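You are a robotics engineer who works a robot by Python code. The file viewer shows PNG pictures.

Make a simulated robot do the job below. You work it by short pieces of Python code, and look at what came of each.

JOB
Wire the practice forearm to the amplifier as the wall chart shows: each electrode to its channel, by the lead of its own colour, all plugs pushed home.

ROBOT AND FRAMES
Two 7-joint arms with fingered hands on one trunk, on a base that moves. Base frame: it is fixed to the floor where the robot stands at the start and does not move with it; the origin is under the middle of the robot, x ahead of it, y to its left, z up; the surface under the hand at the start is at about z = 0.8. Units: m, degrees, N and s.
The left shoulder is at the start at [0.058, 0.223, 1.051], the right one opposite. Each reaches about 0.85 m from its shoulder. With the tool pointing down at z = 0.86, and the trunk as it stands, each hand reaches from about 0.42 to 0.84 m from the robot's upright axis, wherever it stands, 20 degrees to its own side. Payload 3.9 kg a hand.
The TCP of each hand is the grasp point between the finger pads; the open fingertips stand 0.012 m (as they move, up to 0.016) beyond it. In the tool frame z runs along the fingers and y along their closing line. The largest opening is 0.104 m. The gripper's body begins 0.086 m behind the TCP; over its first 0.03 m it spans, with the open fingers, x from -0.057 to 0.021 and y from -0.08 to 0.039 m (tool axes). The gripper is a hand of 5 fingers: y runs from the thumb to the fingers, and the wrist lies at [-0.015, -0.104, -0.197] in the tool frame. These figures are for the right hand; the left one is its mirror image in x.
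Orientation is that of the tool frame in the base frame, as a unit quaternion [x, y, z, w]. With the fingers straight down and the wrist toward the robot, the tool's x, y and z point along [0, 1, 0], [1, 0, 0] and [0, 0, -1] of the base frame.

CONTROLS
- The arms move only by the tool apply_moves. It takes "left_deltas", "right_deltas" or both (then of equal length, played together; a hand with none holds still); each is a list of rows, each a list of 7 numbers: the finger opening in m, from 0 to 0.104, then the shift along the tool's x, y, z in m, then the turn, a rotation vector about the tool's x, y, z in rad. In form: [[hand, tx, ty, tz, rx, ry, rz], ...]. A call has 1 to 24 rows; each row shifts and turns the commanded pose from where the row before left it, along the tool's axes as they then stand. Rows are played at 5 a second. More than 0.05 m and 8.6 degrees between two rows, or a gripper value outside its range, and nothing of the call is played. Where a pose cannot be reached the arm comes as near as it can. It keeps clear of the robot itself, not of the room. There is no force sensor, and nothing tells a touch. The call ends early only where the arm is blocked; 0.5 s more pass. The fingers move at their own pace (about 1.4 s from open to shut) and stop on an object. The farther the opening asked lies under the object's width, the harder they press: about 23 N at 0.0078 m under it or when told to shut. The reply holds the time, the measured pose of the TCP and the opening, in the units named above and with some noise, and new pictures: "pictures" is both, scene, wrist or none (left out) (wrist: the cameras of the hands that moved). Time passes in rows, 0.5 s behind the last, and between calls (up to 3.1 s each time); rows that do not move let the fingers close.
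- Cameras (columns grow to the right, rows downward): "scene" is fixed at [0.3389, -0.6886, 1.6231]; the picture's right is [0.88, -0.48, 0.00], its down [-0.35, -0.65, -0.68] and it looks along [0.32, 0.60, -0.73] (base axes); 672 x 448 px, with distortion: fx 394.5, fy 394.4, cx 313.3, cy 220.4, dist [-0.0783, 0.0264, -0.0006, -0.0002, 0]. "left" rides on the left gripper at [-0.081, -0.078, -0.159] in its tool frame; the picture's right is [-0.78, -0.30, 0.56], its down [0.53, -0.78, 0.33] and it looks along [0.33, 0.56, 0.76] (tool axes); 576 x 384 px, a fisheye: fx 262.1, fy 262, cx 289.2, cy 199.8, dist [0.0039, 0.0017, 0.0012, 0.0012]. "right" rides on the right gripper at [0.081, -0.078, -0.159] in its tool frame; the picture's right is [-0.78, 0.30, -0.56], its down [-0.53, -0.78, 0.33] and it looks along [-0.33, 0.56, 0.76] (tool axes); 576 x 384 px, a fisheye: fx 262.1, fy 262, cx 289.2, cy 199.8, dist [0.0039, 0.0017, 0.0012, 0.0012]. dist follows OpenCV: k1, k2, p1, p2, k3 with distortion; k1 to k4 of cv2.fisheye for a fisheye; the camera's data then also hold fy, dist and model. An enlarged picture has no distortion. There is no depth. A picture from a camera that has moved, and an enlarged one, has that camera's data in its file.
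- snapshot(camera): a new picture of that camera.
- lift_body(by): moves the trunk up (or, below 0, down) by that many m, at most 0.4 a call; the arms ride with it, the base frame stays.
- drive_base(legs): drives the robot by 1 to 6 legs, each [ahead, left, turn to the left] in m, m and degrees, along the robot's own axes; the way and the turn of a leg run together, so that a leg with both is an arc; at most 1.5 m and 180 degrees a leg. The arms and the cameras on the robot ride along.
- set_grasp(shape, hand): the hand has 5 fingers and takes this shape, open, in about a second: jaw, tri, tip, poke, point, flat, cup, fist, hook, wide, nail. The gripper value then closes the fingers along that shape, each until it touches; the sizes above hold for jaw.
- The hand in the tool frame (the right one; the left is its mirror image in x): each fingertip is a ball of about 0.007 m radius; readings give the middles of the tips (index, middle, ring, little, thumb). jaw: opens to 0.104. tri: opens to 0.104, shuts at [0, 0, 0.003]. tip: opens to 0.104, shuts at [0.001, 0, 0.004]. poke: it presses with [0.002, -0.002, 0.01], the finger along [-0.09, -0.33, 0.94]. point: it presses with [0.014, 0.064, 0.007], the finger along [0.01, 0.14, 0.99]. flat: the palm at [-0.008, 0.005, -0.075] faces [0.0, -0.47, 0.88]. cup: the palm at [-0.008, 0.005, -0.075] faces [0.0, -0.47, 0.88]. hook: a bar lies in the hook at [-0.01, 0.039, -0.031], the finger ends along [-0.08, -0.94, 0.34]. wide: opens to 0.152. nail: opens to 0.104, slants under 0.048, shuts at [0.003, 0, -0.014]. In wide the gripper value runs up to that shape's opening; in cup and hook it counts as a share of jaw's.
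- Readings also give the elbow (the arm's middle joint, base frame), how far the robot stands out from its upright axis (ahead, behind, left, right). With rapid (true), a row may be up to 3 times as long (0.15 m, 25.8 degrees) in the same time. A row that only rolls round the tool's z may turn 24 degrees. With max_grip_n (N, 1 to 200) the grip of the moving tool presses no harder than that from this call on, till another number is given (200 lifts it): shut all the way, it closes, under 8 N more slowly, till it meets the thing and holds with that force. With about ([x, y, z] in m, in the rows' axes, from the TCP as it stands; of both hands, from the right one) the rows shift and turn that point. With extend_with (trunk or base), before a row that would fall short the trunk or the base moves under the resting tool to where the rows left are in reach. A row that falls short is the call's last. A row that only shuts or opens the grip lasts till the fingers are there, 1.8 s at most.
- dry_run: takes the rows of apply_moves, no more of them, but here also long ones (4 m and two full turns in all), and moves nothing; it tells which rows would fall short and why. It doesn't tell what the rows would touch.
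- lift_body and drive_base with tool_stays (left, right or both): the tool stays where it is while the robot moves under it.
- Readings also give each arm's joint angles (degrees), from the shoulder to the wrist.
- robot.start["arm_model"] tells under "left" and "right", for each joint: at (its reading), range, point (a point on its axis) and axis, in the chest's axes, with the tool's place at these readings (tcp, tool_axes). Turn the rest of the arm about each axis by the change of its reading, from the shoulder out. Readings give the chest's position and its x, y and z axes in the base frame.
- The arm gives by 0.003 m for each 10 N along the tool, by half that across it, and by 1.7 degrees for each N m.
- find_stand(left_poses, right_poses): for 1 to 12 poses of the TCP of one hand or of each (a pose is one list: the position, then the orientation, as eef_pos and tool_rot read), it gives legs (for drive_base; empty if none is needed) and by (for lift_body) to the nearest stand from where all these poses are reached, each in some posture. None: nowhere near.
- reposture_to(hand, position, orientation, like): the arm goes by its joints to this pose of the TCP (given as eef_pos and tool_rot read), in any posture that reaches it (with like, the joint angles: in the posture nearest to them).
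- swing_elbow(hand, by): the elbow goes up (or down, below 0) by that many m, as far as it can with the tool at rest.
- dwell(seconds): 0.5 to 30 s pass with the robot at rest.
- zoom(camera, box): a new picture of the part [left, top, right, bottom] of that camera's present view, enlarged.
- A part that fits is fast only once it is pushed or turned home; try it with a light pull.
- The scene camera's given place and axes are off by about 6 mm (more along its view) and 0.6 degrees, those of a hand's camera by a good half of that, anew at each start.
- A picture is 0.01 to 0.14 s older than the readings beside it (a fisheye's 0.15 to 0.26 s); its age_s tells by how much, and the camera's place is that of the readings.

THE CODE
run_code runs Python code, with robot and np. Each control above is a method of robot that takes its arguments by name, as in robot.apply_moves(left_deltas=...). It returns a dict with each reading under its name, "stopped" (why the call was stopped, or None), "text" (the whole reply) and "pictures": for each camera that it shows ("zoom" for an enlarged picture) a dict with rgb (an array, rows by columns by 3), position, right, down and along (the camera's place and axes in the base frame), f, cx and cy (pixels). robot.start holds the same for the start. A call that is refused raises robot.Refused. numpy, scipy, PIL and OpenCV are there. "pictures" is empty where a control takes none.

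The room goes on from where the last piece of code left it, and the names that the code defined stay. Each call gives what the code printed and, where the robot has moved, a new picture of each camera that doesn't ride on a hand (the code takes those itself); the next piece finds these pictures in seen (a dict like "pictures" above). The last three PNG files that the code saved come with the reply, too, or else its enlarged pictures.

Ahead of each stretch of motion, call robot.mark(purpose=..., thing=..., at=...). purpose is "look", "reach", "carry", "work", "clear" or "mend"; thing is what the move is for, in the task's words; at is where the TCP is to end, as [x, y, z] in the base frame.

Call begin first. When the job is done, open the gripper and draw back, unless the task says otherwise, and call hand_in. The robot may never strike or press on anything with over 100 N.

Request:
begin()

```text
The code runs in /workdir/runs/start0.
time: 0.0
left_eef_pos: [0.4638, 0.175, 1.1235]
left_tool_rot: [0.707, 0.707, 0.0, -0.001]
left_finger_gap: 0.1038
left_shape: jaw
left_fingertips: [[-0.0057, 0.0584, 0.0027], [0.0111, 0.0591, 0.0044], [0.028, 0.0603, -0.0005], [0.043, 0.0563, -0.0193], [0.0005, -0.0591, 0.002]]
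left_joint angles: [114.5, 39.4, -53.7, 107.4, 79.1, -115.3, 60.0]
left_elbow: [0.3064, 0.4184, 1.1286]
right_eef_pos: [0.4501, -0.1657, 1.1845]
right_tool_rot: [0.708, 0.706, -0.001, -0.001]
right_finger_gap: 0.1036
right_shape: jaw
right_fingertips: [[0.006, 0.0581, 0.0036], [-0.0109, 0.0589, 0.0039], [-0.0279, 0.0589, -0.0002], [-0.0429, 0.0568, -0.019], [0.0007, -0.0588, 0.0022]]
right_joint angles: [127.5, 36.9, -60.0, 99.0, -93.9, 115.2, -120.8]
right_elbow: [0.2955, -0.4057, 1.1841]
trunk travel left (down, up): [-0.175, 0.216]
robot x, y, heading: [0.0005, -0.0022, 0.1]
stands out: [0.539, 0.424, 0.497, 0.484]
chest position: [0.0199, 0.001, 1.0558]
chest axes: [[0.9857, 0.0, -0.1684], [0.0, 1.0, -0.0001], [0.1684, 0.0001, 0.9857]]
at 0 s; pictures: scene
```

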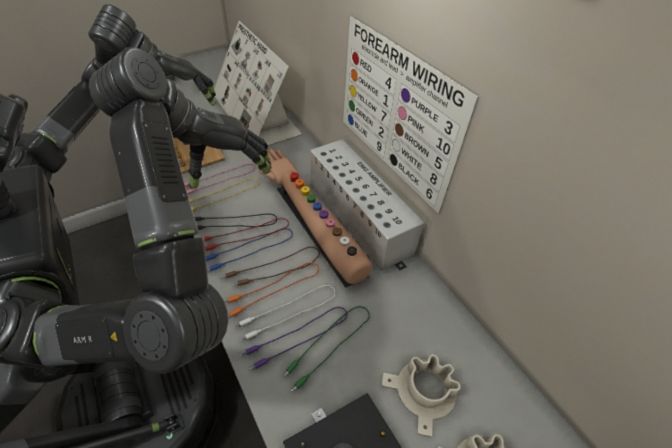

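```python
from PIL import Image
import json
def save(p,name):
    Image.fromarray(np.asarray(p['rgb']).astype('uint8')).save(name)
print(robot.start.keys())
print({k:v for k,v in robot.start['pictures']['scene'].items() if k!='rgb'})
print(robot.start['arm_model'])
r=robot.zoom(camera='scene',box=[330,10,490,220]); save(r['pictures']['zoom'],'chart.png')
print(r['text'])
L0=robot.snapshot(camera='left')['pictures']['left']; save(L0,'l.png')
R0=robot.snapshot(camera='right')['pictures']['right']; save(R0,'r.png')
print({k:v for k,v in L0.items() if k!='rgb'})
```

```text
dict_keys(['stopped', 'text', 'time', 'left_eef_pos', 'left_tool_rot', 'left_finger_gap', 'left_shape', 'left_fingertips', 'left_joint angles', 'left_elbow', 'right_eef_pos', 'right_tool_rot', 'right_finger_gap', 'right_shape', 'right_fingertips', 'right_joint angles', 'right_elbow', 'trunk travel left (down, up)', 'robot x, y, heading', 'stands out', 'chest position', 'chest axes', 'pictures', 'arm_model'])
{'position': array([ 0.3389, -0.6886,  1.6231]), 'right': array([ 0.8792, -0.4764,  0.    ]), 'down': array([-0.3496, -0.6453, -0.6793]), 'along': array([ 0.3236,  0.5972, -0.7339]), 'f': 394.5, 'cx': 313.3, 'cy': 220.4, 'fy': 394.4, 'dist': array([-0.0783,  0.0264, -0.0006, -0.0002,  0.    ]), 'model': 'radial', 'age_s': 0.026}
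{'left': {'at': [114.46, 39.44, -53.66, 107.41, 79.05, -115.25, 60.05], 'range': [[-66.0, 170.0], [-23.0, 147.0], [-147.0, 147.0], [2.0, 144.0], [-164.0, 164.0], [-115.0, 115.0], [-172.0, 172.0]], 'point': [[0.0379, 0.1535, 0.0004], [0.0379, 0.223, 0.0004], [0.107, 0.2854, 0.032], [0.2724, 0.4187, 0.1206], [0.287, 0.3512, 0.1914], [0.2868, 0.1901, 0.3191], [0.3268, 0.1901, 0.2814]], 'axis': [[0.0, -1.0, -0.0001], [-0.4158, -0.0001, 0.9095], [-0.7023, -0.6353, -0.3211], [0.6773, -0.4576, -0.576], [0.0012, 0.7837, -0.6212], [-0.5937, -0.4993, -0.631], [-0.7283, -0.0001, 0.6853]], 'slides': [False, False, False, False, False, False, False], 'tcp': [0.4231, 0.1751, 0.1424], 'tool_axes': [[-0.0001, 1.0, 0.0001], [0.9856, 0.0001, 0.1692], [0.1692, 0.0001, -0.9856]]}, 'right': {'at': [127.5, 36.93, -59.96, 98.97, -93.88, 115.24, -120.77], 'range': [[-66.0, 170.0], [-23.0, 147.0], [-147.0, 147.0], [2.0, 144.0], [-164.0, 164.0], [-115.0, 115.0], [-172.0, 172.0]], 'point': [[0.0379, -0.1536, 0.0004], [0.0379, -0.2231, 0.0004], [0.1002, -0.2822, 0.0483], [0.2475, -0.4061, 0.1744], [0.261, -0.3406, 0.2472], [0.2624, -0.1808, 0.3766], [0.3024, -0.1808, 0.3389]], 'axis': [[0.0, -1.0, -0.0001], [0.6102, 0.0001, -0.7922], [0.6333, -0.6008, 0.4878], [-0.7665, -0.4002, 0.5022], [0.0065, 0.7771, 0.6293], [-0.5889, 0.5116, -0.6257], [0.7282, 0.0001, -0.6853]], 'slides': [False, False, False, False, False, False, False], 'tcp': [0.3987, -0.1658, 0.1999], 'tool_axes': [[0.0, 1.0, 0.0001], [0.9856, 0.0, 0.1692], [0.1692, 0.0001, -0.9856]]}}
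2.06 times; it has an f, cx and cy of its own
{'position': array([0.3837, 0.0949, 1.2824]), 'right': array([-0.2968, -0.7764, -0.5559]), 'down': array([-0.7772,  0.5346, -0.3318]), 'along': array([ 0.5549,  0.3336, -0.7621]), 'f': 262.1, 'cx': 289.2, 'cy': 199.8, 'fy': 262.0, 'dist': array([0.0039, 0.0017, 0.0012, 0.0012]), 'model': 'fisheye', 'age_s': 0.236}
at 0 s; pictures: chart.png, l.png, r.png
```

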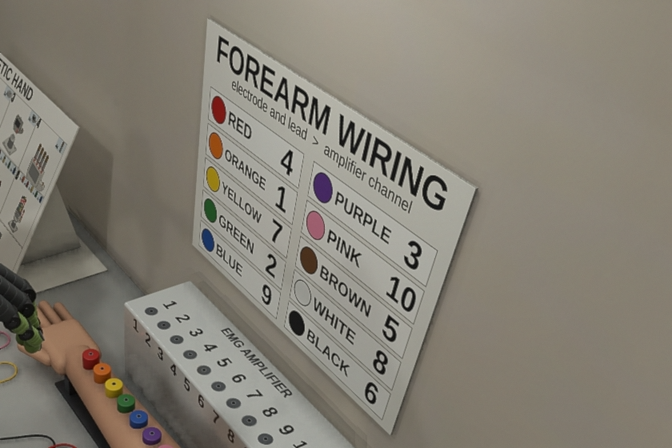

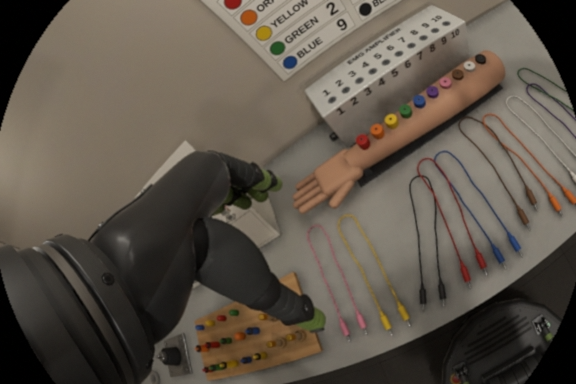

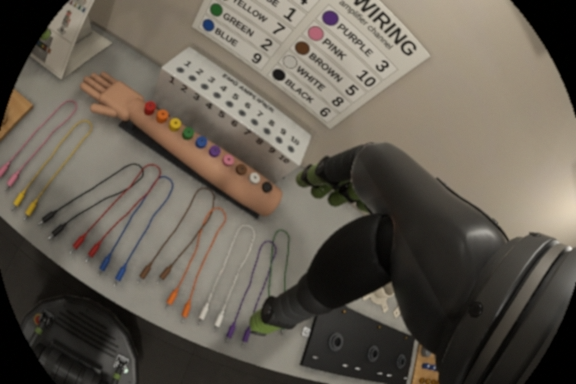

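```python
def Z(cam,box,name):
    r=robot.zoom(camera=cam,box=box); p=r['pictures']['zoom']; save(p,name); print(name,r['text'][:100],p['rgb'].shape,{k:(np.round(v,4) if not isinstance(v,str) else v) for k,v in p.items() if k!='rgb'})
    return p
z1=Z('scene',[222,300,334,400],'z1.png')
z2=Z('scene',[280,165,392,265],'z2.png')
z3=Z('scene',[310,138,422,245],'z3.png')
```

```text
z1.png 4.33 times; it has an f, cx and cy of its own (448, 672, 3) {'position': array([ 0.3389, -0.6886,  1.6231]), 'right': array([ 0.8792, -0.4764,  0.    ]), 'down': array([-0.3496, -0.6453, -0.6793]), 'along': array([ 0.3236,  0.5972, -0.7339]), 'f': np.float64(1708.9), 'cx': np.float64(492.0), 'cy': np.float64(-346.2), 'age_s': np.float64(0.026)}
z2.png 4.46 times; it has an f, cx and cy of its own (448, 672, 3) {'position': array([ 0.3389, -0.6886,  1.6231]), 'right': array([ 0.8792, -0.4764,  0.    ]), 'down': array([-0.3496, -0.6453, -0.6793]), 'along': array([ 0.3236,  0.5972, -0.7339]), 'f': np.float64(1760.1), 'cx': np.float64(234.0), 'cy': np.float64(248.1), 'age_s': np.float64(0.026)}
z3.png 4.15 times; it has an f, cx and cy of its own (448, 672, 3) {'position': array([ 0.3389, -0.6886,  1.6231]), 'right': array([ 0.8792, -0.4764,  0.    ]), 'down': array([-0.3496, -0.6453, -0.6793]), 'along': array([ 0.3236,  0.5972, -0.7339]), 'f': np.float64(1636.7), 'cx': np.float64(115.1), 'cy': np.float64(345.0), 'age_s': np.float64(0.026)}
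at 0 s; pictures: z1.png, z2.png, z3.png
```

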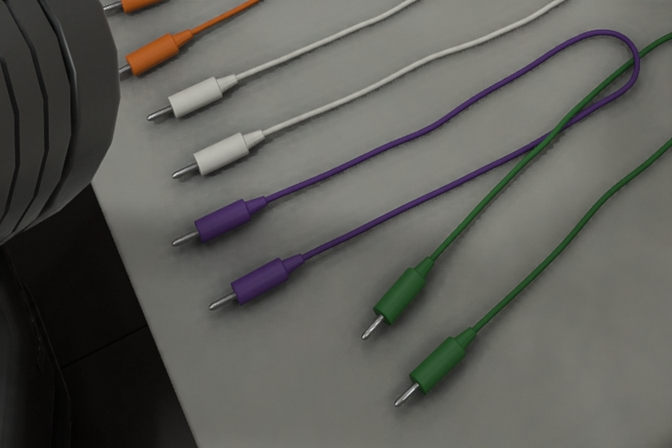

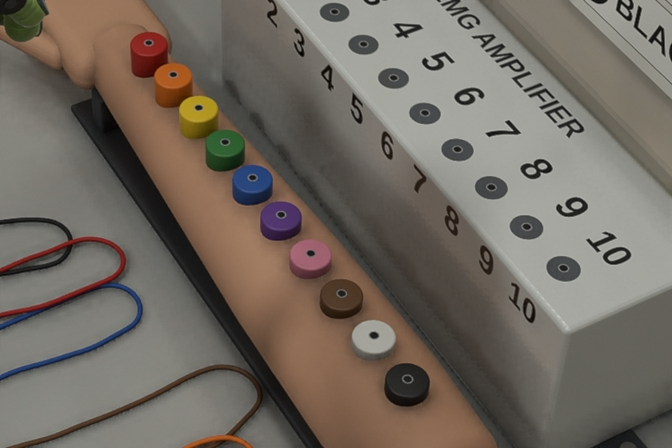

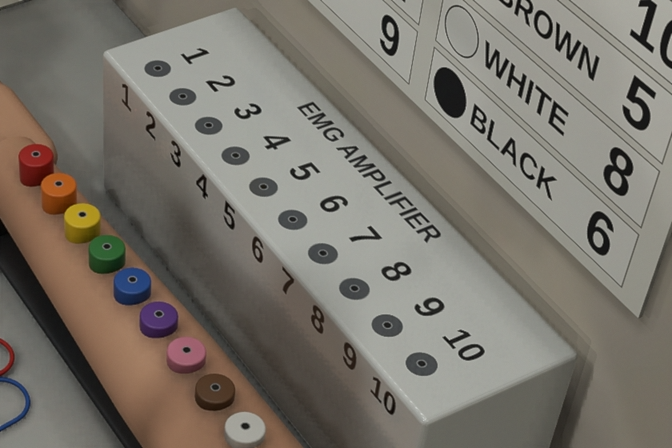

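```python
zl1=Z('left',[315,0,495,160],'z1.png')
zr1=Z('right',[135,50,315,200],'z2.png')
zr2=Z('right',[0,150,170,290],'z3.png')
```

```text
z1.png 1.76 times; it has an f, cx and cy of its own (576, 576, 3) {'position': array([0.3837, 0.0949, 1.2824]), 'right': array([-0.2968, -0.7764, -0.5559]), 'down': array([-0.7772,  0.5346, -0.3318]), 'along': array([ 0.5549,  0.3336, -0.7621]), 'f': np.float64(460.3), 'cx': np.float64(-45.9), 'cy': np.float64(625.1), 'age_s': np.float64(0.236)}
z2.png 2.51 times; it has an f, cx and cy of its own (576, 576, 3) {'position': array([ 0.3712, -0.0821,  1.3442]), 'right': array([ 0.294 , -0.778 ,  0.5553]), 'down': array([-0.7788, -0.5318, -0.3329]), 'along': array([ 0.5543, -0.3346, -0.7621]), 'f': np.float64(657.9), 'cx': np.float64(502.7), 'cy': np.float64(531.8), 'age_s': np.float64(0.208)}
z3.png 0.88 times; it has an f, cx and cy of its own (576, 576, 3) {'position': array([ 0.3712, -0.0821,  1.3442]), 'right': array([ 0.294 , -0.778 ,  0.5553]), 'down': array([-0.7788, -0.5318, -0.3329]), 'along': array([ 0.5543, -0.3346, -0.7621]), 'f': np.float64(231.9), 'cx': np.float64(497.2), 'cy': np.float64(78.4), 'age_s': np.float64(0.208)}
at 0 s; pictures: z1.png, z2.png, z3.png
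```

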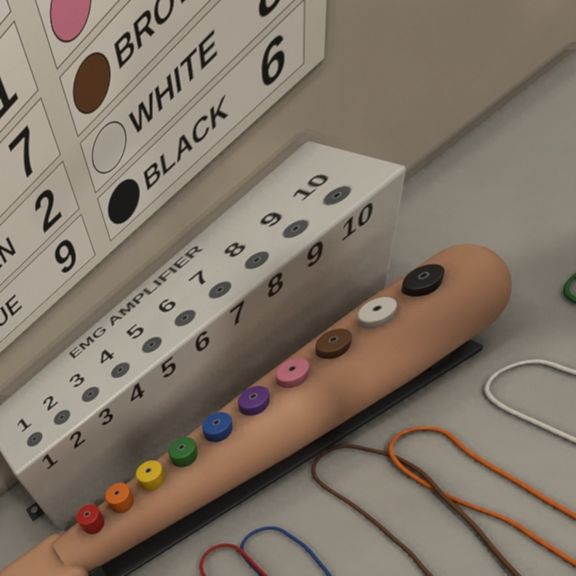

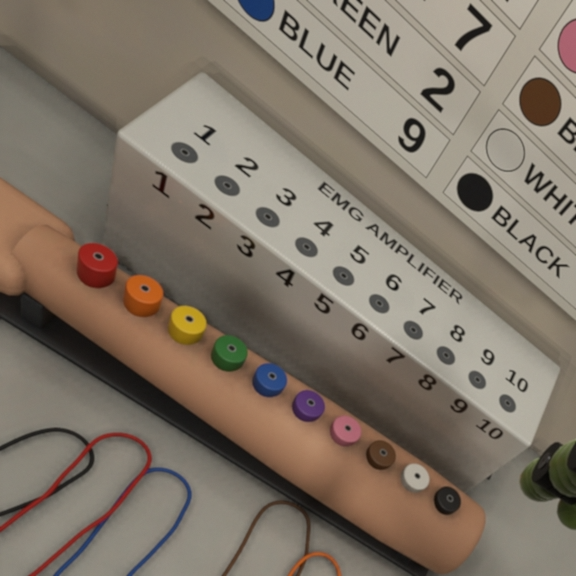

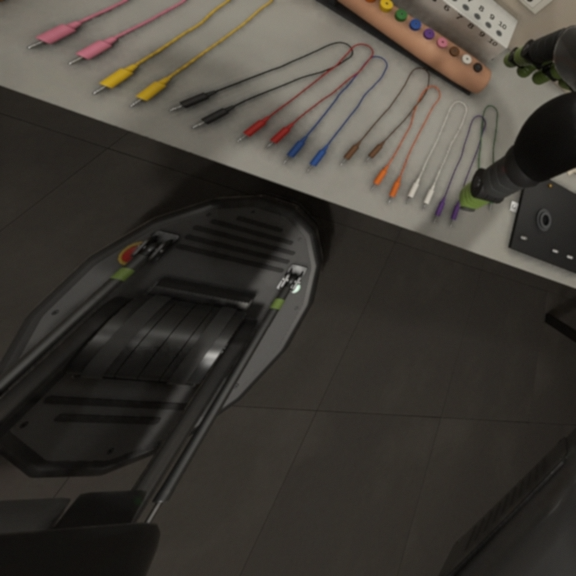

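```python
import cv2
from scipy.spatial.transform import Rotation as Rot
from scipy.optimize import least_squares
np.set_printoptions(precision=4,suppress=True,linewidth=160)
def Rc(p): 
    M=np.array([p['right'],p['down'],p['along']],float).T
    U,S,Vt=np.linalg.svd(M); return U@Vt
def cray(p,u,v):
    m=p.get('model'); fy=p.get('fy',p['f'])
    K=np.array([[p['f'],0,p['cx']],[0,fy,p['cy']],[0,0,1.]])
    if m=='fisheye':
        x=(u-p['cx'])/p['f'];y=(v-p['cy'])/fy; td=np.hypot(x,y); t=td; k=p['dist']
        for _ in range(20): t=td/(1+k[0]*t**2+k[1]*t**4+k[2]*t**6+k[3]*t**8)
        s=np.sin(t)/max(td,1e-9); d=np.array([x*s,y*s,np.cos(t)])
    elif m=='radial':
        x,y=cv2.undistortPoints(np.array([[[u,v]]],float),K,np.array(p['dist']))[0,0]; d=np.array([x,y,1.])
    else: d=np.array([(u-p['cx'])/p['f'],(v-p['cy'])/fy,1.])
    return d/np.linalg.norm(d)
def ray(p,u,v): return np.array(p['position'],float),Rc(p)@cray(p,u,v)
def cproj(p,c):
    m=p.get('model'); fy=p.get('fy',p['f'])
    if m=='fisheye':
        r=np.hypot(c[0],c[1]); t=np.arctan2(r,c[2]); k=p['dist']; td=t*(1+k[0]*t**2+k[1]*t**4+k[2]*t**6+k[3]*t**8)
        x,y=c[0]/r*td,c[1]/r*td
    else:
        x,y=c[0]/c[2],c[1]/c[2]
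        if m=='radial':
            k1,k2,p1,p2,k3=p['dist']; r2=x*x+y*y; s=1+k1*r2+k2*r2**2+k3*r2**3
            x,y=x*s+2*p1*x*y+p2*(r2+2*x*x), y*s+p1*(r2+2*y*y)+2*p2*x*y
    return np.array([p['f']*x+p['cx'],fy*y+p['cy']])
def proj(p,X): return cproj(p,Rc(p).T@(np.array(X,float)-p['position']))
def tri(rays):
    A=np.zeros((3,3));b=np.zeros(3)
    for o,d in rays:
        M=np.eye(3)-np.outer(d,d);A+=M;b+=M@o
    X=np.linalg.solve(A,b)
    return X,[np.linalg.norm(np.cross(X-o,d)) for o,d in rays]
def onz(p,u,v,z):
    o,d=ray(p,u,v); return o+d*(z-o[2])/d[2]
S0=robot.start['pictures']['scene']
COL=['red','orange','yellow','green','blue','purple','pink','brown','white','black']
eS=[(148,43),(173,75),(198,107),(225,142),(252,177),(281,215),(310,253),(342,293),(374,335),(407,379)]
eL=[(87,514),(117,493),(148,470),(181,447),(216,422),(253,396),(292,369),(333,340),(377,309),(423,276)]
eR=[(98,257),(145,289),(189,319),(231,348),(272,377),(311,403),(348,428),(383,452),(417,476),(450,498)]
aS=[(157,68),(183,96),(208,125),(235,155),(263,186),(292,219),(323,253),(354,288),(387,325),(421,364)]
aL=[(34,439),(62,417),(90,394),(120,370),(152,344),(185,317),(220,289),(257,260),(296,228),(338,195)]
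aR=[(184,152),(227,185),(267,216),(306,246),(343,275),(379,303),(413,329),(446,355),(477,379),(507,403)]
E=[];A=[]
for i in range(10):
    X,e=tri([ray(z2,*eS[i]),ray(zl1,*eL[i]),ray(zr1,*eR[i])]);E.append(X);print(COL[i],X,np.array(e))
for i in range(10):
    X,e=tri([ray(z3,*aS[i]),ray(zl1,*aL[i]),ray(zr1,*aR[i])]);A.append(X);print(i+1,X,np.array(e))
E=np.array(E);A=np.array(A)
zl2=Z('left',[330,280,460,345],'z1.png')
zl3=Z('left',[450,180,576,295],'z2.png')
zr3=Z('right',[130,250,290,350],'z3.png')
```

```text
red [0.6953 0.0873 0.8915] [0.0024 0.0057 0.0034]
orange [0.6956 0.0531 0.891 ] [0.0024 0.0057 0.0034]
yellow [0.6955 0.0189 0.8919] [0.0023 0.0052 0.003 ]
green [ 0.6959 -0.0151  0.8909] [0.0022 0.0051 0.003 ]
blue [ 0.6954 -0.0498  0.8914] [0.0024 0.0047 0.0023]
purple [ 0.6957 -0.0842  0.8909] [0.0021 0.0047 0.0027]
pink [ 0.6954 -0.1183  0.8912] [0.0021 0.005  0.003 ]
brown [ 0.6958 -0.1525  0.8908] [0.0023 0.005  0.0028]
white [ 0.6954 -0.1869  0.8909] [0.0024 0.0047 0.0025]
black [ 0.6953 -0.2212  0.8911] [0.0019 0.0045 0.0029]
1 [0.7911 0.0879 0.9294] [0.0018 0.0062 0.0044]
2 [0.7913 0.0531 0.9292] [0.0021 0.0065 0.0045]
3 [0.7909 0.0192 0.9295] [0.0016 0.006  0.0044]
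4 [ 0.7909 -0.0152  0.9294] [0.0016 0.006  0.0044]
5 [ 0.7905 -0.0498  0.9299] [0.0017 0.0059 0.0041]
6 [ 0.7904 -0.0843  0.9299] [0.0015 0.0054 0.0039]
7 [ 0.7908 -0.1186  0.9296] [0.0014 0.0055 0.004 ]
8 [ 0.7903 -0.153   0.9296] [0.0017 0.0056 0.004 ]
9 [ 0.7903 -0.1872  0.9297] [0.0014 0.0052 0.0038]
10 [ 0.7897 -0.2217  0.9295] [0.0015 0.0051 0.0037]
z1.png 3.10 times; it has an f, cx and cy of its own (576, 576, 3) {'position': array([0.3837, 0.0949, 1.2824]), 'right': array([-0.2968, -0.7764, -0.5559]), 'down': array([-0.7772,  0.5346, -0.3318]), 'along': array([ 0.5549,  0.3336, -0.7621]), 'f': np.float64(813.3), 'cx': np.float64(-131.8), 'cy': np.float64(-142.6), 'age_s': np.float64(0.236)}
z2.png 0.97 times; it has an f, cx and cy of its own (576, 576, 3) {'position': array([0.3837, 0.0949, 1.2824]), 'right': array([-0.2968, -0.7764, -0.5559]), 'down': array([-0.7772,  0.5346, -0.3318]), 'along': array([ 0.5549,  0.3336, -0.7621]), 'f': np.float64(253.2), 'cx': np.float64(32.9), 'cy': np.float64(32.9), 'age_s': np.float64(0.236)}
z3.png 2.74 times; it has an f, cx and cy of its own (576, 576, 3) {'position': array([ 0.3712, -0.0821,  1.3442]), 'right': array([ 0.294 , -0.778 ,  0.5553]), 'down': array([-0.7788, -0.5318, -0.3329]), 'along': array([ 0.5543, -0.3346, -0.7621]), 'f': np.float64(718.9), 'cx': np.float64(573.4), 'cy': np.float64(-52.5), 'age_s': np.float64(0.208)}
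at 0 s; pictures: z1.png, z2.png, z3.png
```

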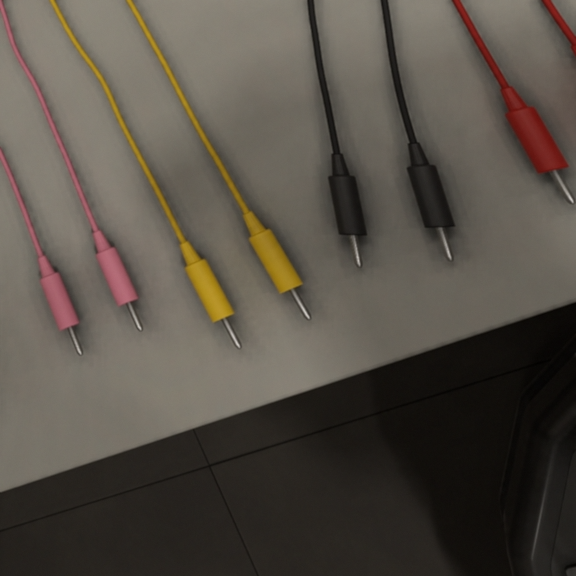

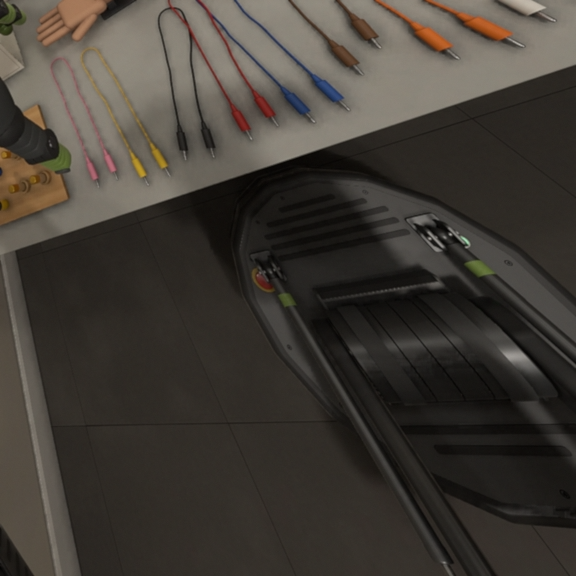

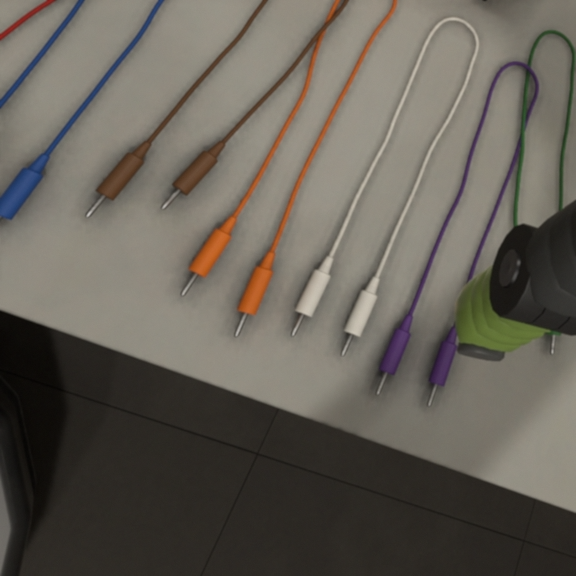

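```python
for a,b in [((148,118),(293,334)),((174,177),(343,355)),((174,244),(378,393)),((211,307),(430,405)),((396,404),(553,353))]:
    print(tri([ray(z1,*a),ray(zr3,*b)]))
for a,b in [((80,354),(28,47)),((140,330),(68,64)),((239,347),(94,94)),((309,318),(131,105)),((359,265),(171,110)),((451,260),(193,127))]:
    print(tri([ray(zl2,*a),ray(zr2,*b)]))
def projN(p,X):
    c=(X-np.array(p['position']))@Rc(p)
    m=p.get('model'); fy=p.get('fy',p['f'])
    if m=='fisheye':
        r=np.hypot(c[:,0],c[:,1]); t=np.arctan2(r,c[:,2]); k=p['dist']; td=t*(1+k[0]*t**2+k[1]*t**4+k[2]*t**6+k[3]*t**8)
        x,y=c[:,0]/r*td,c[:,1]/r*td
    else:
        zz=np.where(c[:,2]>1e-6,c[:,2],1e-6)
        x,y=c[:,0]/zz,c[:,1]/zz
        if m=='radial':
            k1,k2,p1,p2,k3=p['dist']; r2=x*x+y*y; s=1+k1*r2+k2*r2**2+k3*r2**3
            x,y=x*s+2*p1*x*y+p2*(r2+2*x*x), y*s+p1*(r2+2*y*y)+2*p2*x*y
    return np.stack([p['f']*x+p['cx'],fy*y+p['cy']],1)
def ortho(ps,z,x0,x1,y0,y1,res,grid=0.05):
    # picture: up = +x, right = -y
    H=int(round((x1-x0)/res));W=int(round((y1-y0)/res))
    xs=x1-res*np.arange(H); ys=y1-res*np.arange(W)
    X=np.stack([np.repeat(xs,W),np.tile(ys,H),np.full(H*W,z)],1)
    out=np.zeros((H,W,3),np.uint8)
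    for p in ps:
        uv=projN(p,X).astype(np.float32).reshape(H,W,2)
        im=np.asarray(p['rgb']).astype(np.uint8)
        w=cv2.remap(im,uv[...,0],uv[...,1],cv2.INTER_CUBIC)
        ok=(uv[...,0]>=1)&(uv[...,1]>=1)&(uv[...,0]<im.shape[1]-2)&(uv[...,1]<im.shape[0]-2)
        out[ok]=w[ok]
    if grid:
        for x in np.arange(np.ceil(x0/grid)*grid,x1,grid):
            r=int(round((x1-x)/res)); cv2.line(out,(0,r),(12,r),(0,255,255),1); cv2.putText(out,'%.3f'%x,(14,r+4),0,0.35,(0,255,255),1)
        for y in np.arange(np.ceil(y0/grid)*grid,y1,grid):
            c=int(round((y1-y)/res)); cv2.line(out,(c,H-12),(c,H),(0,255,255),1); cv2.putText(out,'%.3f'%y,(c-18,H-16),0,0.35,(0,255,255),1)
    return out
def tiles(cam,x0,y0,x1,y1,s=80):
    out=[]
    for u in range(x0,x1,s-8):
        for v in range(y0,y1,s-8):
            W,H=(672,448) if cam=='scene' else (576,384)
            out.append(robot.zoom(camera=cam,box=[min(u,W-s),min(v,H-s),min(u+s,W),min(v+s,H)])['pictures']['zoom'])
    return out
TL=tiles('left',290,60,576,350); TR=tiles('right',0,80,300,350)
Image.fromarray(ortho([L0]+TL,0.803,0.36,0.86,-0.52,0.38,0.0007)).save('z1.png')
Image.fromarray(ortho([R0]+TR,0.803,0.36,0.86,-0.52,0.38,0.0007)).save('z2.png')
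```

```text
(array([ 0.3828, -0.229 ,  0.8081]), [np.float64(0.0019138542963742543), np.float64(0.0019138542963744098)])
(array([ 0.3824, -0.2659,  0.808 ]), [np.float64(0.0023341758866058785), np.float64(0.0023341758866058165)])
(array([ 0.3696, -0.299 ,  0.8083]), [np.float64(0.0023241923740146323), np.float64(0.0023241923740147065)])
(array([ 0.3736, -0.3374,  0.8098]), [np.float64(0.0024168812577542312), np.float64(0.0024168812577543483)])
(array([ 0.432 , -0.4205,  0.8109]), [np.float64(0.0018836433988611938), np.float64(0.0018836433988613079)])
(array([0.3869, 0.2769, 0.8408]), [np.float64(0.0020528235734307144), np.float64(0.0020528235734307318)])
(array([0.3867, 0.2457, 0.835 ]), [np.float64(0.0013956577382577646), np.float64(0.001395657738257687)])
(array([0.3671, 0.2071, 0.8294]), [np.float64(0.0014149650618215418), np.float64(0.001414965061821597)])
(array([0.3693, 0.172 , 0.8331]), [np.float64(0.0021687655292321984), np.float64(0.0021687655292322054)])
(array([0.3806, 0.1429, 0.8247]), [np.float64(0.001921287249734325), np.float64(0.001921287249734431)])
(array([0.371 , 0.1091, 0.8255]), [np.float64(0.0020101938815100537), np.float64(0.002010193881510014)])
at 0 s; pictures: z1.png, z2.png
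```

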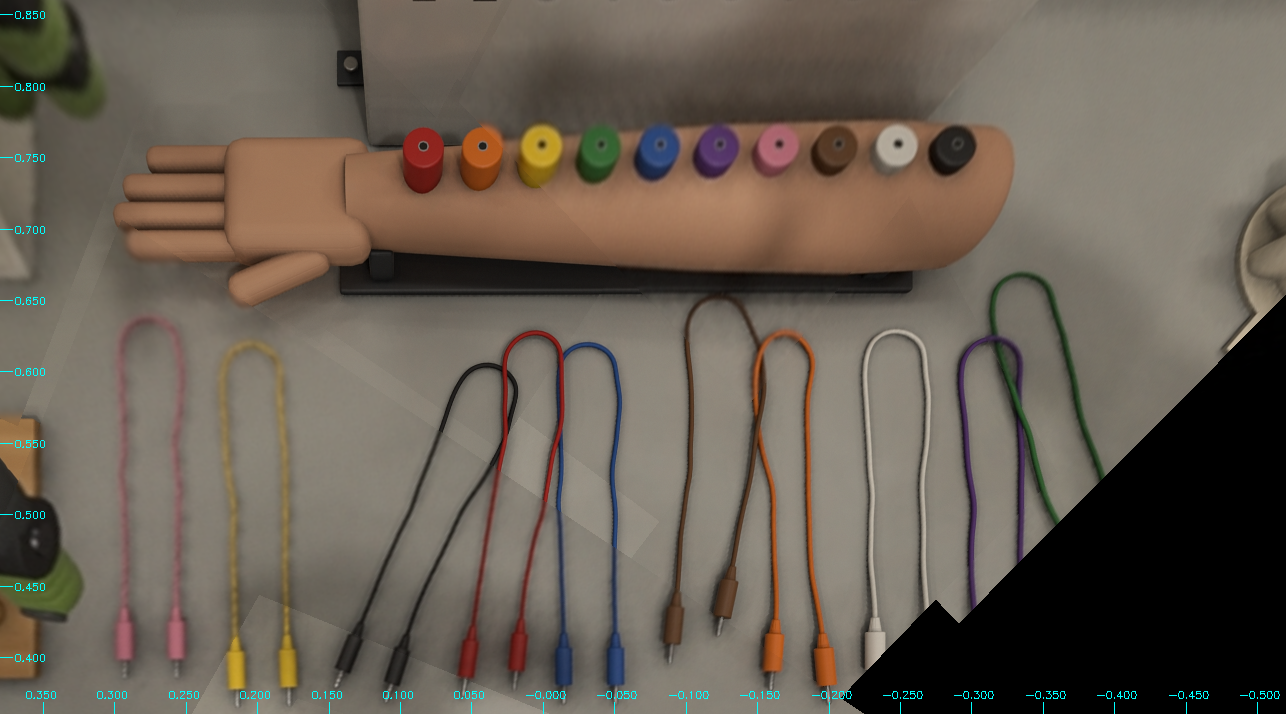

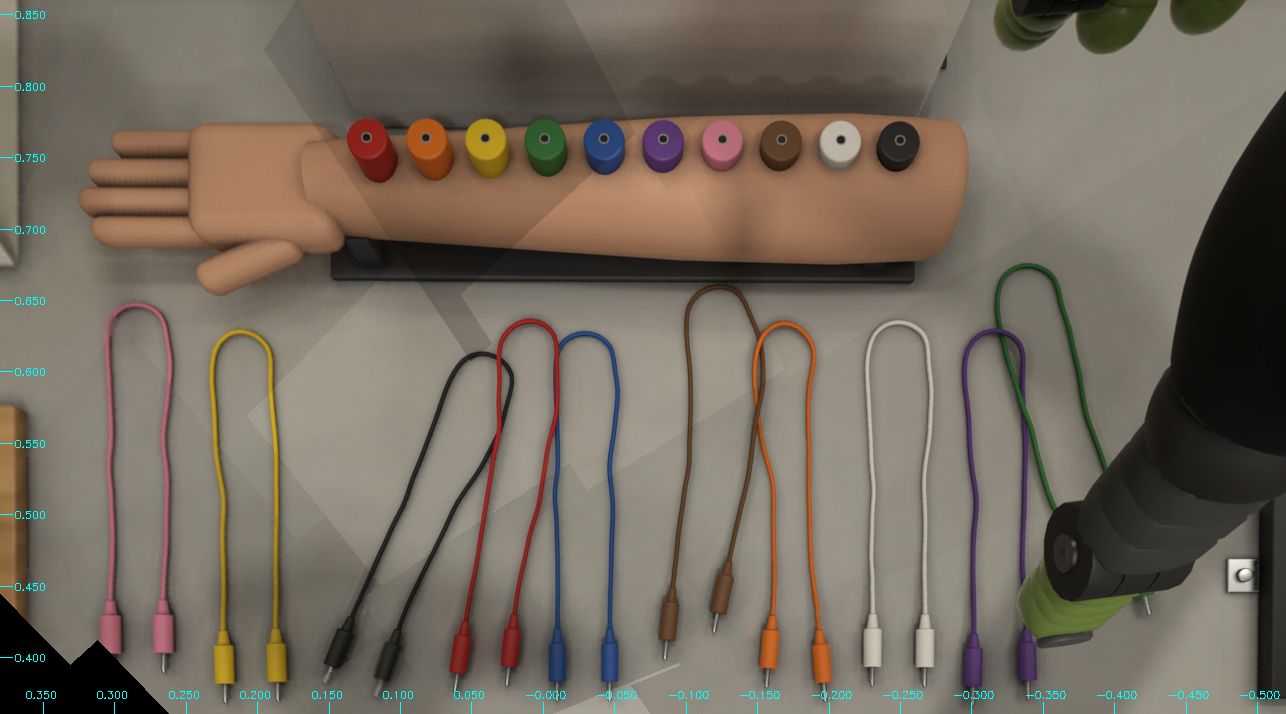

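```python
def zoomat(cam,X,s,base=None):
    p=base if base is not None else robot.snapshot(camera=cam)['pictures'][cam]
    u,v=proj(p,X); W,H=(672,448) if cam=='scene' else (576,384)
    sx=s*1.5 if cam=='scene' else s
    l=int(round(np.clip(u-sx/2,0,W-sx))); t=int(round(np.clip(v-s/2,0,H-s)))
    return robot.zoom(camera=cam,box=[l,t,int(l+sx),int(t+s)])['pictures']['zoom']
def row(ps,name,h=None):
    ims=[np.asarray(p['rgb'] if isinstance(p,dict) else p).astype('uint8') for p in ps]
    H=max(i.shape[0] for i in ims)
    ims=[np.pad(i,((0,H-i.shape[0]),(0,4),(0,0))) for i in ims]
    Image.fromarray(np.hstack(ims)).save(name)
for k,X in enumerate([[0.58,0.015,0.803],[0.59,-0.15,0.803],[0.585,-0.325,0.803]]):
    row([zoomat('scene',X,44,S0),zoomat('right',X,56,R0)],'z%d.png'%(k+1))
```

```text
at 0 s; pictures: z1.png, z2.png, z3.png
```

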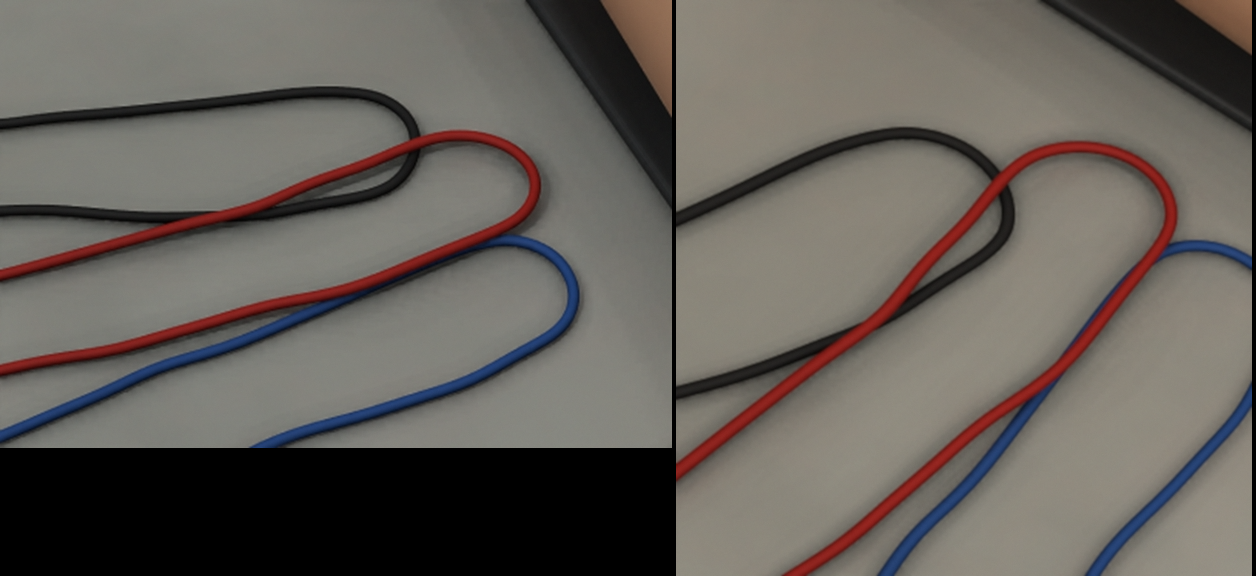

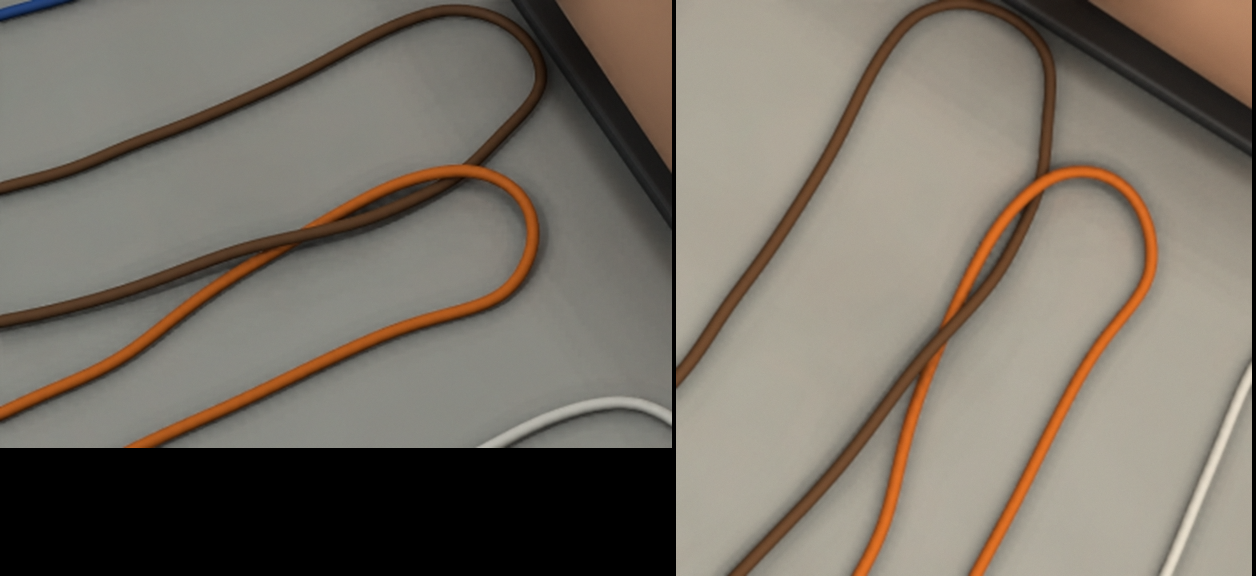

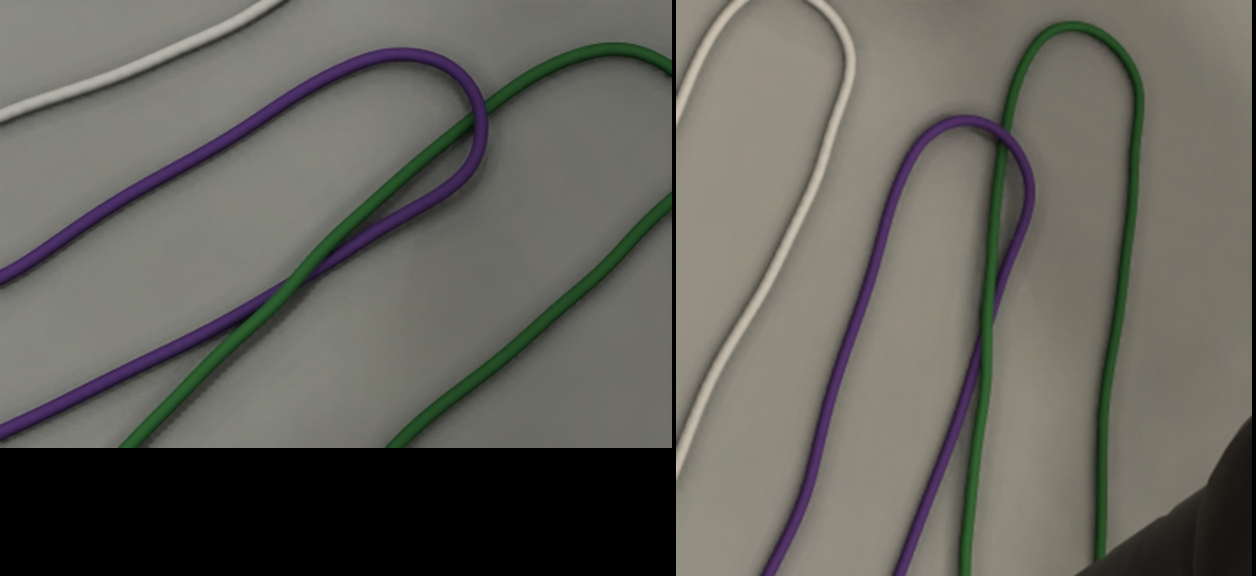

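```python
for i in range(3):
    r=robot.snapshot(camera='right'); print(r.keys(), r['text'][:300], r['pictures']['right']['position'],r['pictures']['right']['along'])
print(robot.start['right_eef_pos'],robot.start['right_tool_rot'])
def Rtool(hand,pitch,yaw=0.):
    # pitch: 0 = fingers straight down, +90 = fingers ahead; thumb outward
    a=np.radians(pitch); z=np.array([np.sin(a),0,-np.cos(a)]); y=np.array([0,1.,0]) if hand=='right' else np.array([0,-1.,0])
    return Rot.from_euler('z',yaw,degrees=True).as_matrix()@np.stack([np.cross(y,z),y,z],1)
def pose(hand,p,pitch,yaw=0): return list(map(float,p))+list(map(float,Rot.from_matrix(Rtool(hand,pitch,yaw)).as_quat()))
plugs={'pink':[(0.415,0.297),(0.415,0.261)],'yellow':[(0.394,0.219),(0.396,0.183)],'black':[(0.404,0.140),(0.395,0.105)],'red':[(0.402,0.055),(0.407,0.02)],'blue':[(0.395,-0.012),(0.395,-0.048)],'brown':[(0.426,-0.089),(0.443,-0.125)],'orange':[(0.405,-0.159),(0.397,-0.195)],'white':[(0.406,-0.231),(0.406,-0.267)],'purple':[(0.393,-0.301),(0.397,-0.338)],'green':[(0.47,-0.38),(0.46,-0.412)]}
CH=dict(red=4,orange=1,yellow=7,green=2,blue=9,purple=3,pink=10,brown=5,white=8,black=6)
for c,(a,b) in plugs.items():
    e=E[COL.index(c)]+[0,0,0.016]; m=A[CH[c]-1]+[0,0,0.016]
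    l,r_=(e,m) if e[1]>m[1] else (m,e)
    f1=robot.find_stand(left_poses=[pose('left',[*a,0.81],-30)],right_poses=[pose('right',[*b,0.81],-30)])
    f2=robot.find_stand(left_poses=[pose('left',l,60)],right_poses=[pose('right',r_,60)])
    print(c,f1['text'],'|',f2['text'])
```

```text
dict_keys(['stopped', 'text', 'taken', 'pictures']) taken [ 0.3712 -0.0821  1.3442] [ 0.5543 -0.3346 -0.7621]
dict_keys(['stopped', 'text', 'taken', 'pictures']) taken [ 0.3712 -0.0821  1.3442] [ 0.5543 -0.3346 -0.7621]
dict_keys(['stopped', 'text', 'taken', 'pictures']) taken [ 0.3712 -0.0821  1.3442] [ 0.5543 -0.3346 -0.7621]
[0.4501, -0.1657, 1.1845] [0.708, 0.706, -0.001, -0.001]
pink legs: [[0.075, 0.075, 0.0]]
by: 0.0 | legs: [[0.075, 0.0, 0.0]]
by: 0.0
yellow legs: []
by: -0.1 | legs: [[0.075, 0.0, 0.0]]
by: 0.0
black legs: []
by: 0.0 | legs: [[0.075, 0.0, 0.0]]
by: -0.1
red legs: []
by: 0.0 | legs: [[0.075, 0.0, 0.0]]
by: 0.0
blue legs: []
by: 0.0 | legs: [[0.075, 0.0, 0.0]]
by: 0.0
brown legs: []
by: -0.1 | legs: [[0.075, -0.075, 0.0]]
by: 0.0
orange legs: []
by: -0.1 | legs: [[0.075, 0.0, 0.0]]
by: 0.0
white legs: [[0.075, -0.075, 0.0]]
by: 0.0 | legs: [[0.15, 0.0, 0.0]]
by: 0.0
purple legs: [[0.075, -0.075, 0.0]]
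by: -0.1 | legs: [[0.075, 0.0, 0.0]]
by: 0.0
green legs: [[0.15, -0.15, 0.0]]
by: -0.1 | legs: [[0.075, 0.0, 0.0]]
by: 0.0
at 0 s; pictures: scene
```

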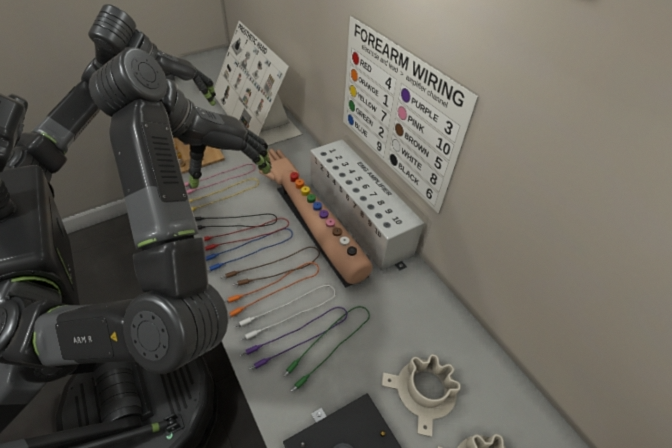

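```python
from scipy.spatial.transform import Slerp
from scipy.interpolate import PchipInterpolator
ST=dict(robot.start)
def meas(h,r=None):
    r=r or ST
    return np.array(r[h+'_eef_pos'],float),Rot.from_quat(r[h+'_tool_rot']).as_matrix()
def rows_from(p0,R0,poses):
    out=[];p,R=np.array(p0,float),R0
    for (q,Q,g) in poses:
        t=R.T@(np.array(q)-p); rv=Rot.from_matrix(R.T@Q).as_rotvec()
        out.append([float(g)]+[float(x) for x in t]+[float(x) for x in rv]); p,R=np.array(q,float),Q
    return out
def dry(h,poses,off=np.zeros(3)):
    p0,R0=meas(h)
    rows=rows_from(p0,R0,[(np.array(q)-off,Q,0.03) for q,Q in poses])
    return robot.dry_run(**{h+'_deltas':rows})
off=np.array([0.10,0,0])
r=dry('right',[([0.40,0.02,0.9],Rtool('right',-30)),([0.407,0.02,0.81],Rtool('right',-30)),([0.55,-0.1,1.05],Rtool('right',20)),([0.79,-0.015,0.99],Rtool('right',60)),([0.79,-0.015,0.945],Rtool('right',60))],off)
print(r)
r=dry('left',[([0.40,0.055,0.9],Rtool('left',-30)),([0.402,0.055,0.81],Rtool('left',-30)),([0.55,0.15,1.05],Rtool('left',20)),([0.695,0.087,0.95],Rtool('left',60)),([0.695,0.087,0.905],Rtool('left',60))],off)
print(r)
print(ray(zr2,280,198), onz(zr2,280,198,0.15), onz(zr2,185,295,0.3))
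```

```text
{'stopped': None, 'text': 'right hand would fall short: row 2, 3, 4, 5 (row 2: joint 7 at its end (1 is at the shoulder); short by 0.083 m and 0.0 degrees; another posture of the arm reaches the last pose; with extend_with the robot looks for a place from which the rows are in reach)\nright fingertips at the last pose, as now bent (base frame): [[0.687, 0.044, 0.941], [0.697, 0.045, 0.955], [0.702, 0.045, 0.972], [0.693, 0.043, 0.994], [0.69, -0.073, 0.946]]', 'right hand would fall short': 'row 2, 3, 4, 5 (row 2: joint 7 at its end (1 is at the shoulder); short by 0.083 m and 0.0 degrees; another posture of the arm reaches the last pose; with extend_with the robot looks for a place from which the rows are in reach)', 'right fingertips at the last pose, as now bent (base frame)': [[0.687, 0.044, 0.941], [0.697, 0.045, 0.955], [0.702, 0.045, 0.972], [0.693, 0.043, 0.994], [0.69, -0.073, 0.946]], 'pictures': {}}
{'stopped': None, 'text': 'every row is in reach\nleft fingertips at the last pose, as now bent (base frame): [[0.593, 0.029, 0.901], [0.603, 0.028, 0.915], [0.608, 0.027, 0.932], [0.599, 0.03, 0.954], [0.595, 0.146, 0.906]]', 'every row is in reach': '', 'left fingertips at the last pose, as now bent (base frame)': [[0.593, 0.029, 0.901], [0.603, 0.028, 0.915], [0.608, 0.027, 0.932], [0.599, 0.03, 0.954], [0.595, 0.146, 0.906]], 'pictures': {}}
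(array([ 0.3712, -0.0821,  1.3442]), array([-0.0838,  0.0818, -0.9931])) [0.2705 0.0163 0.15  ] [0.045  0.0418 0.3   ]
at 0 s; pictures: scene
```

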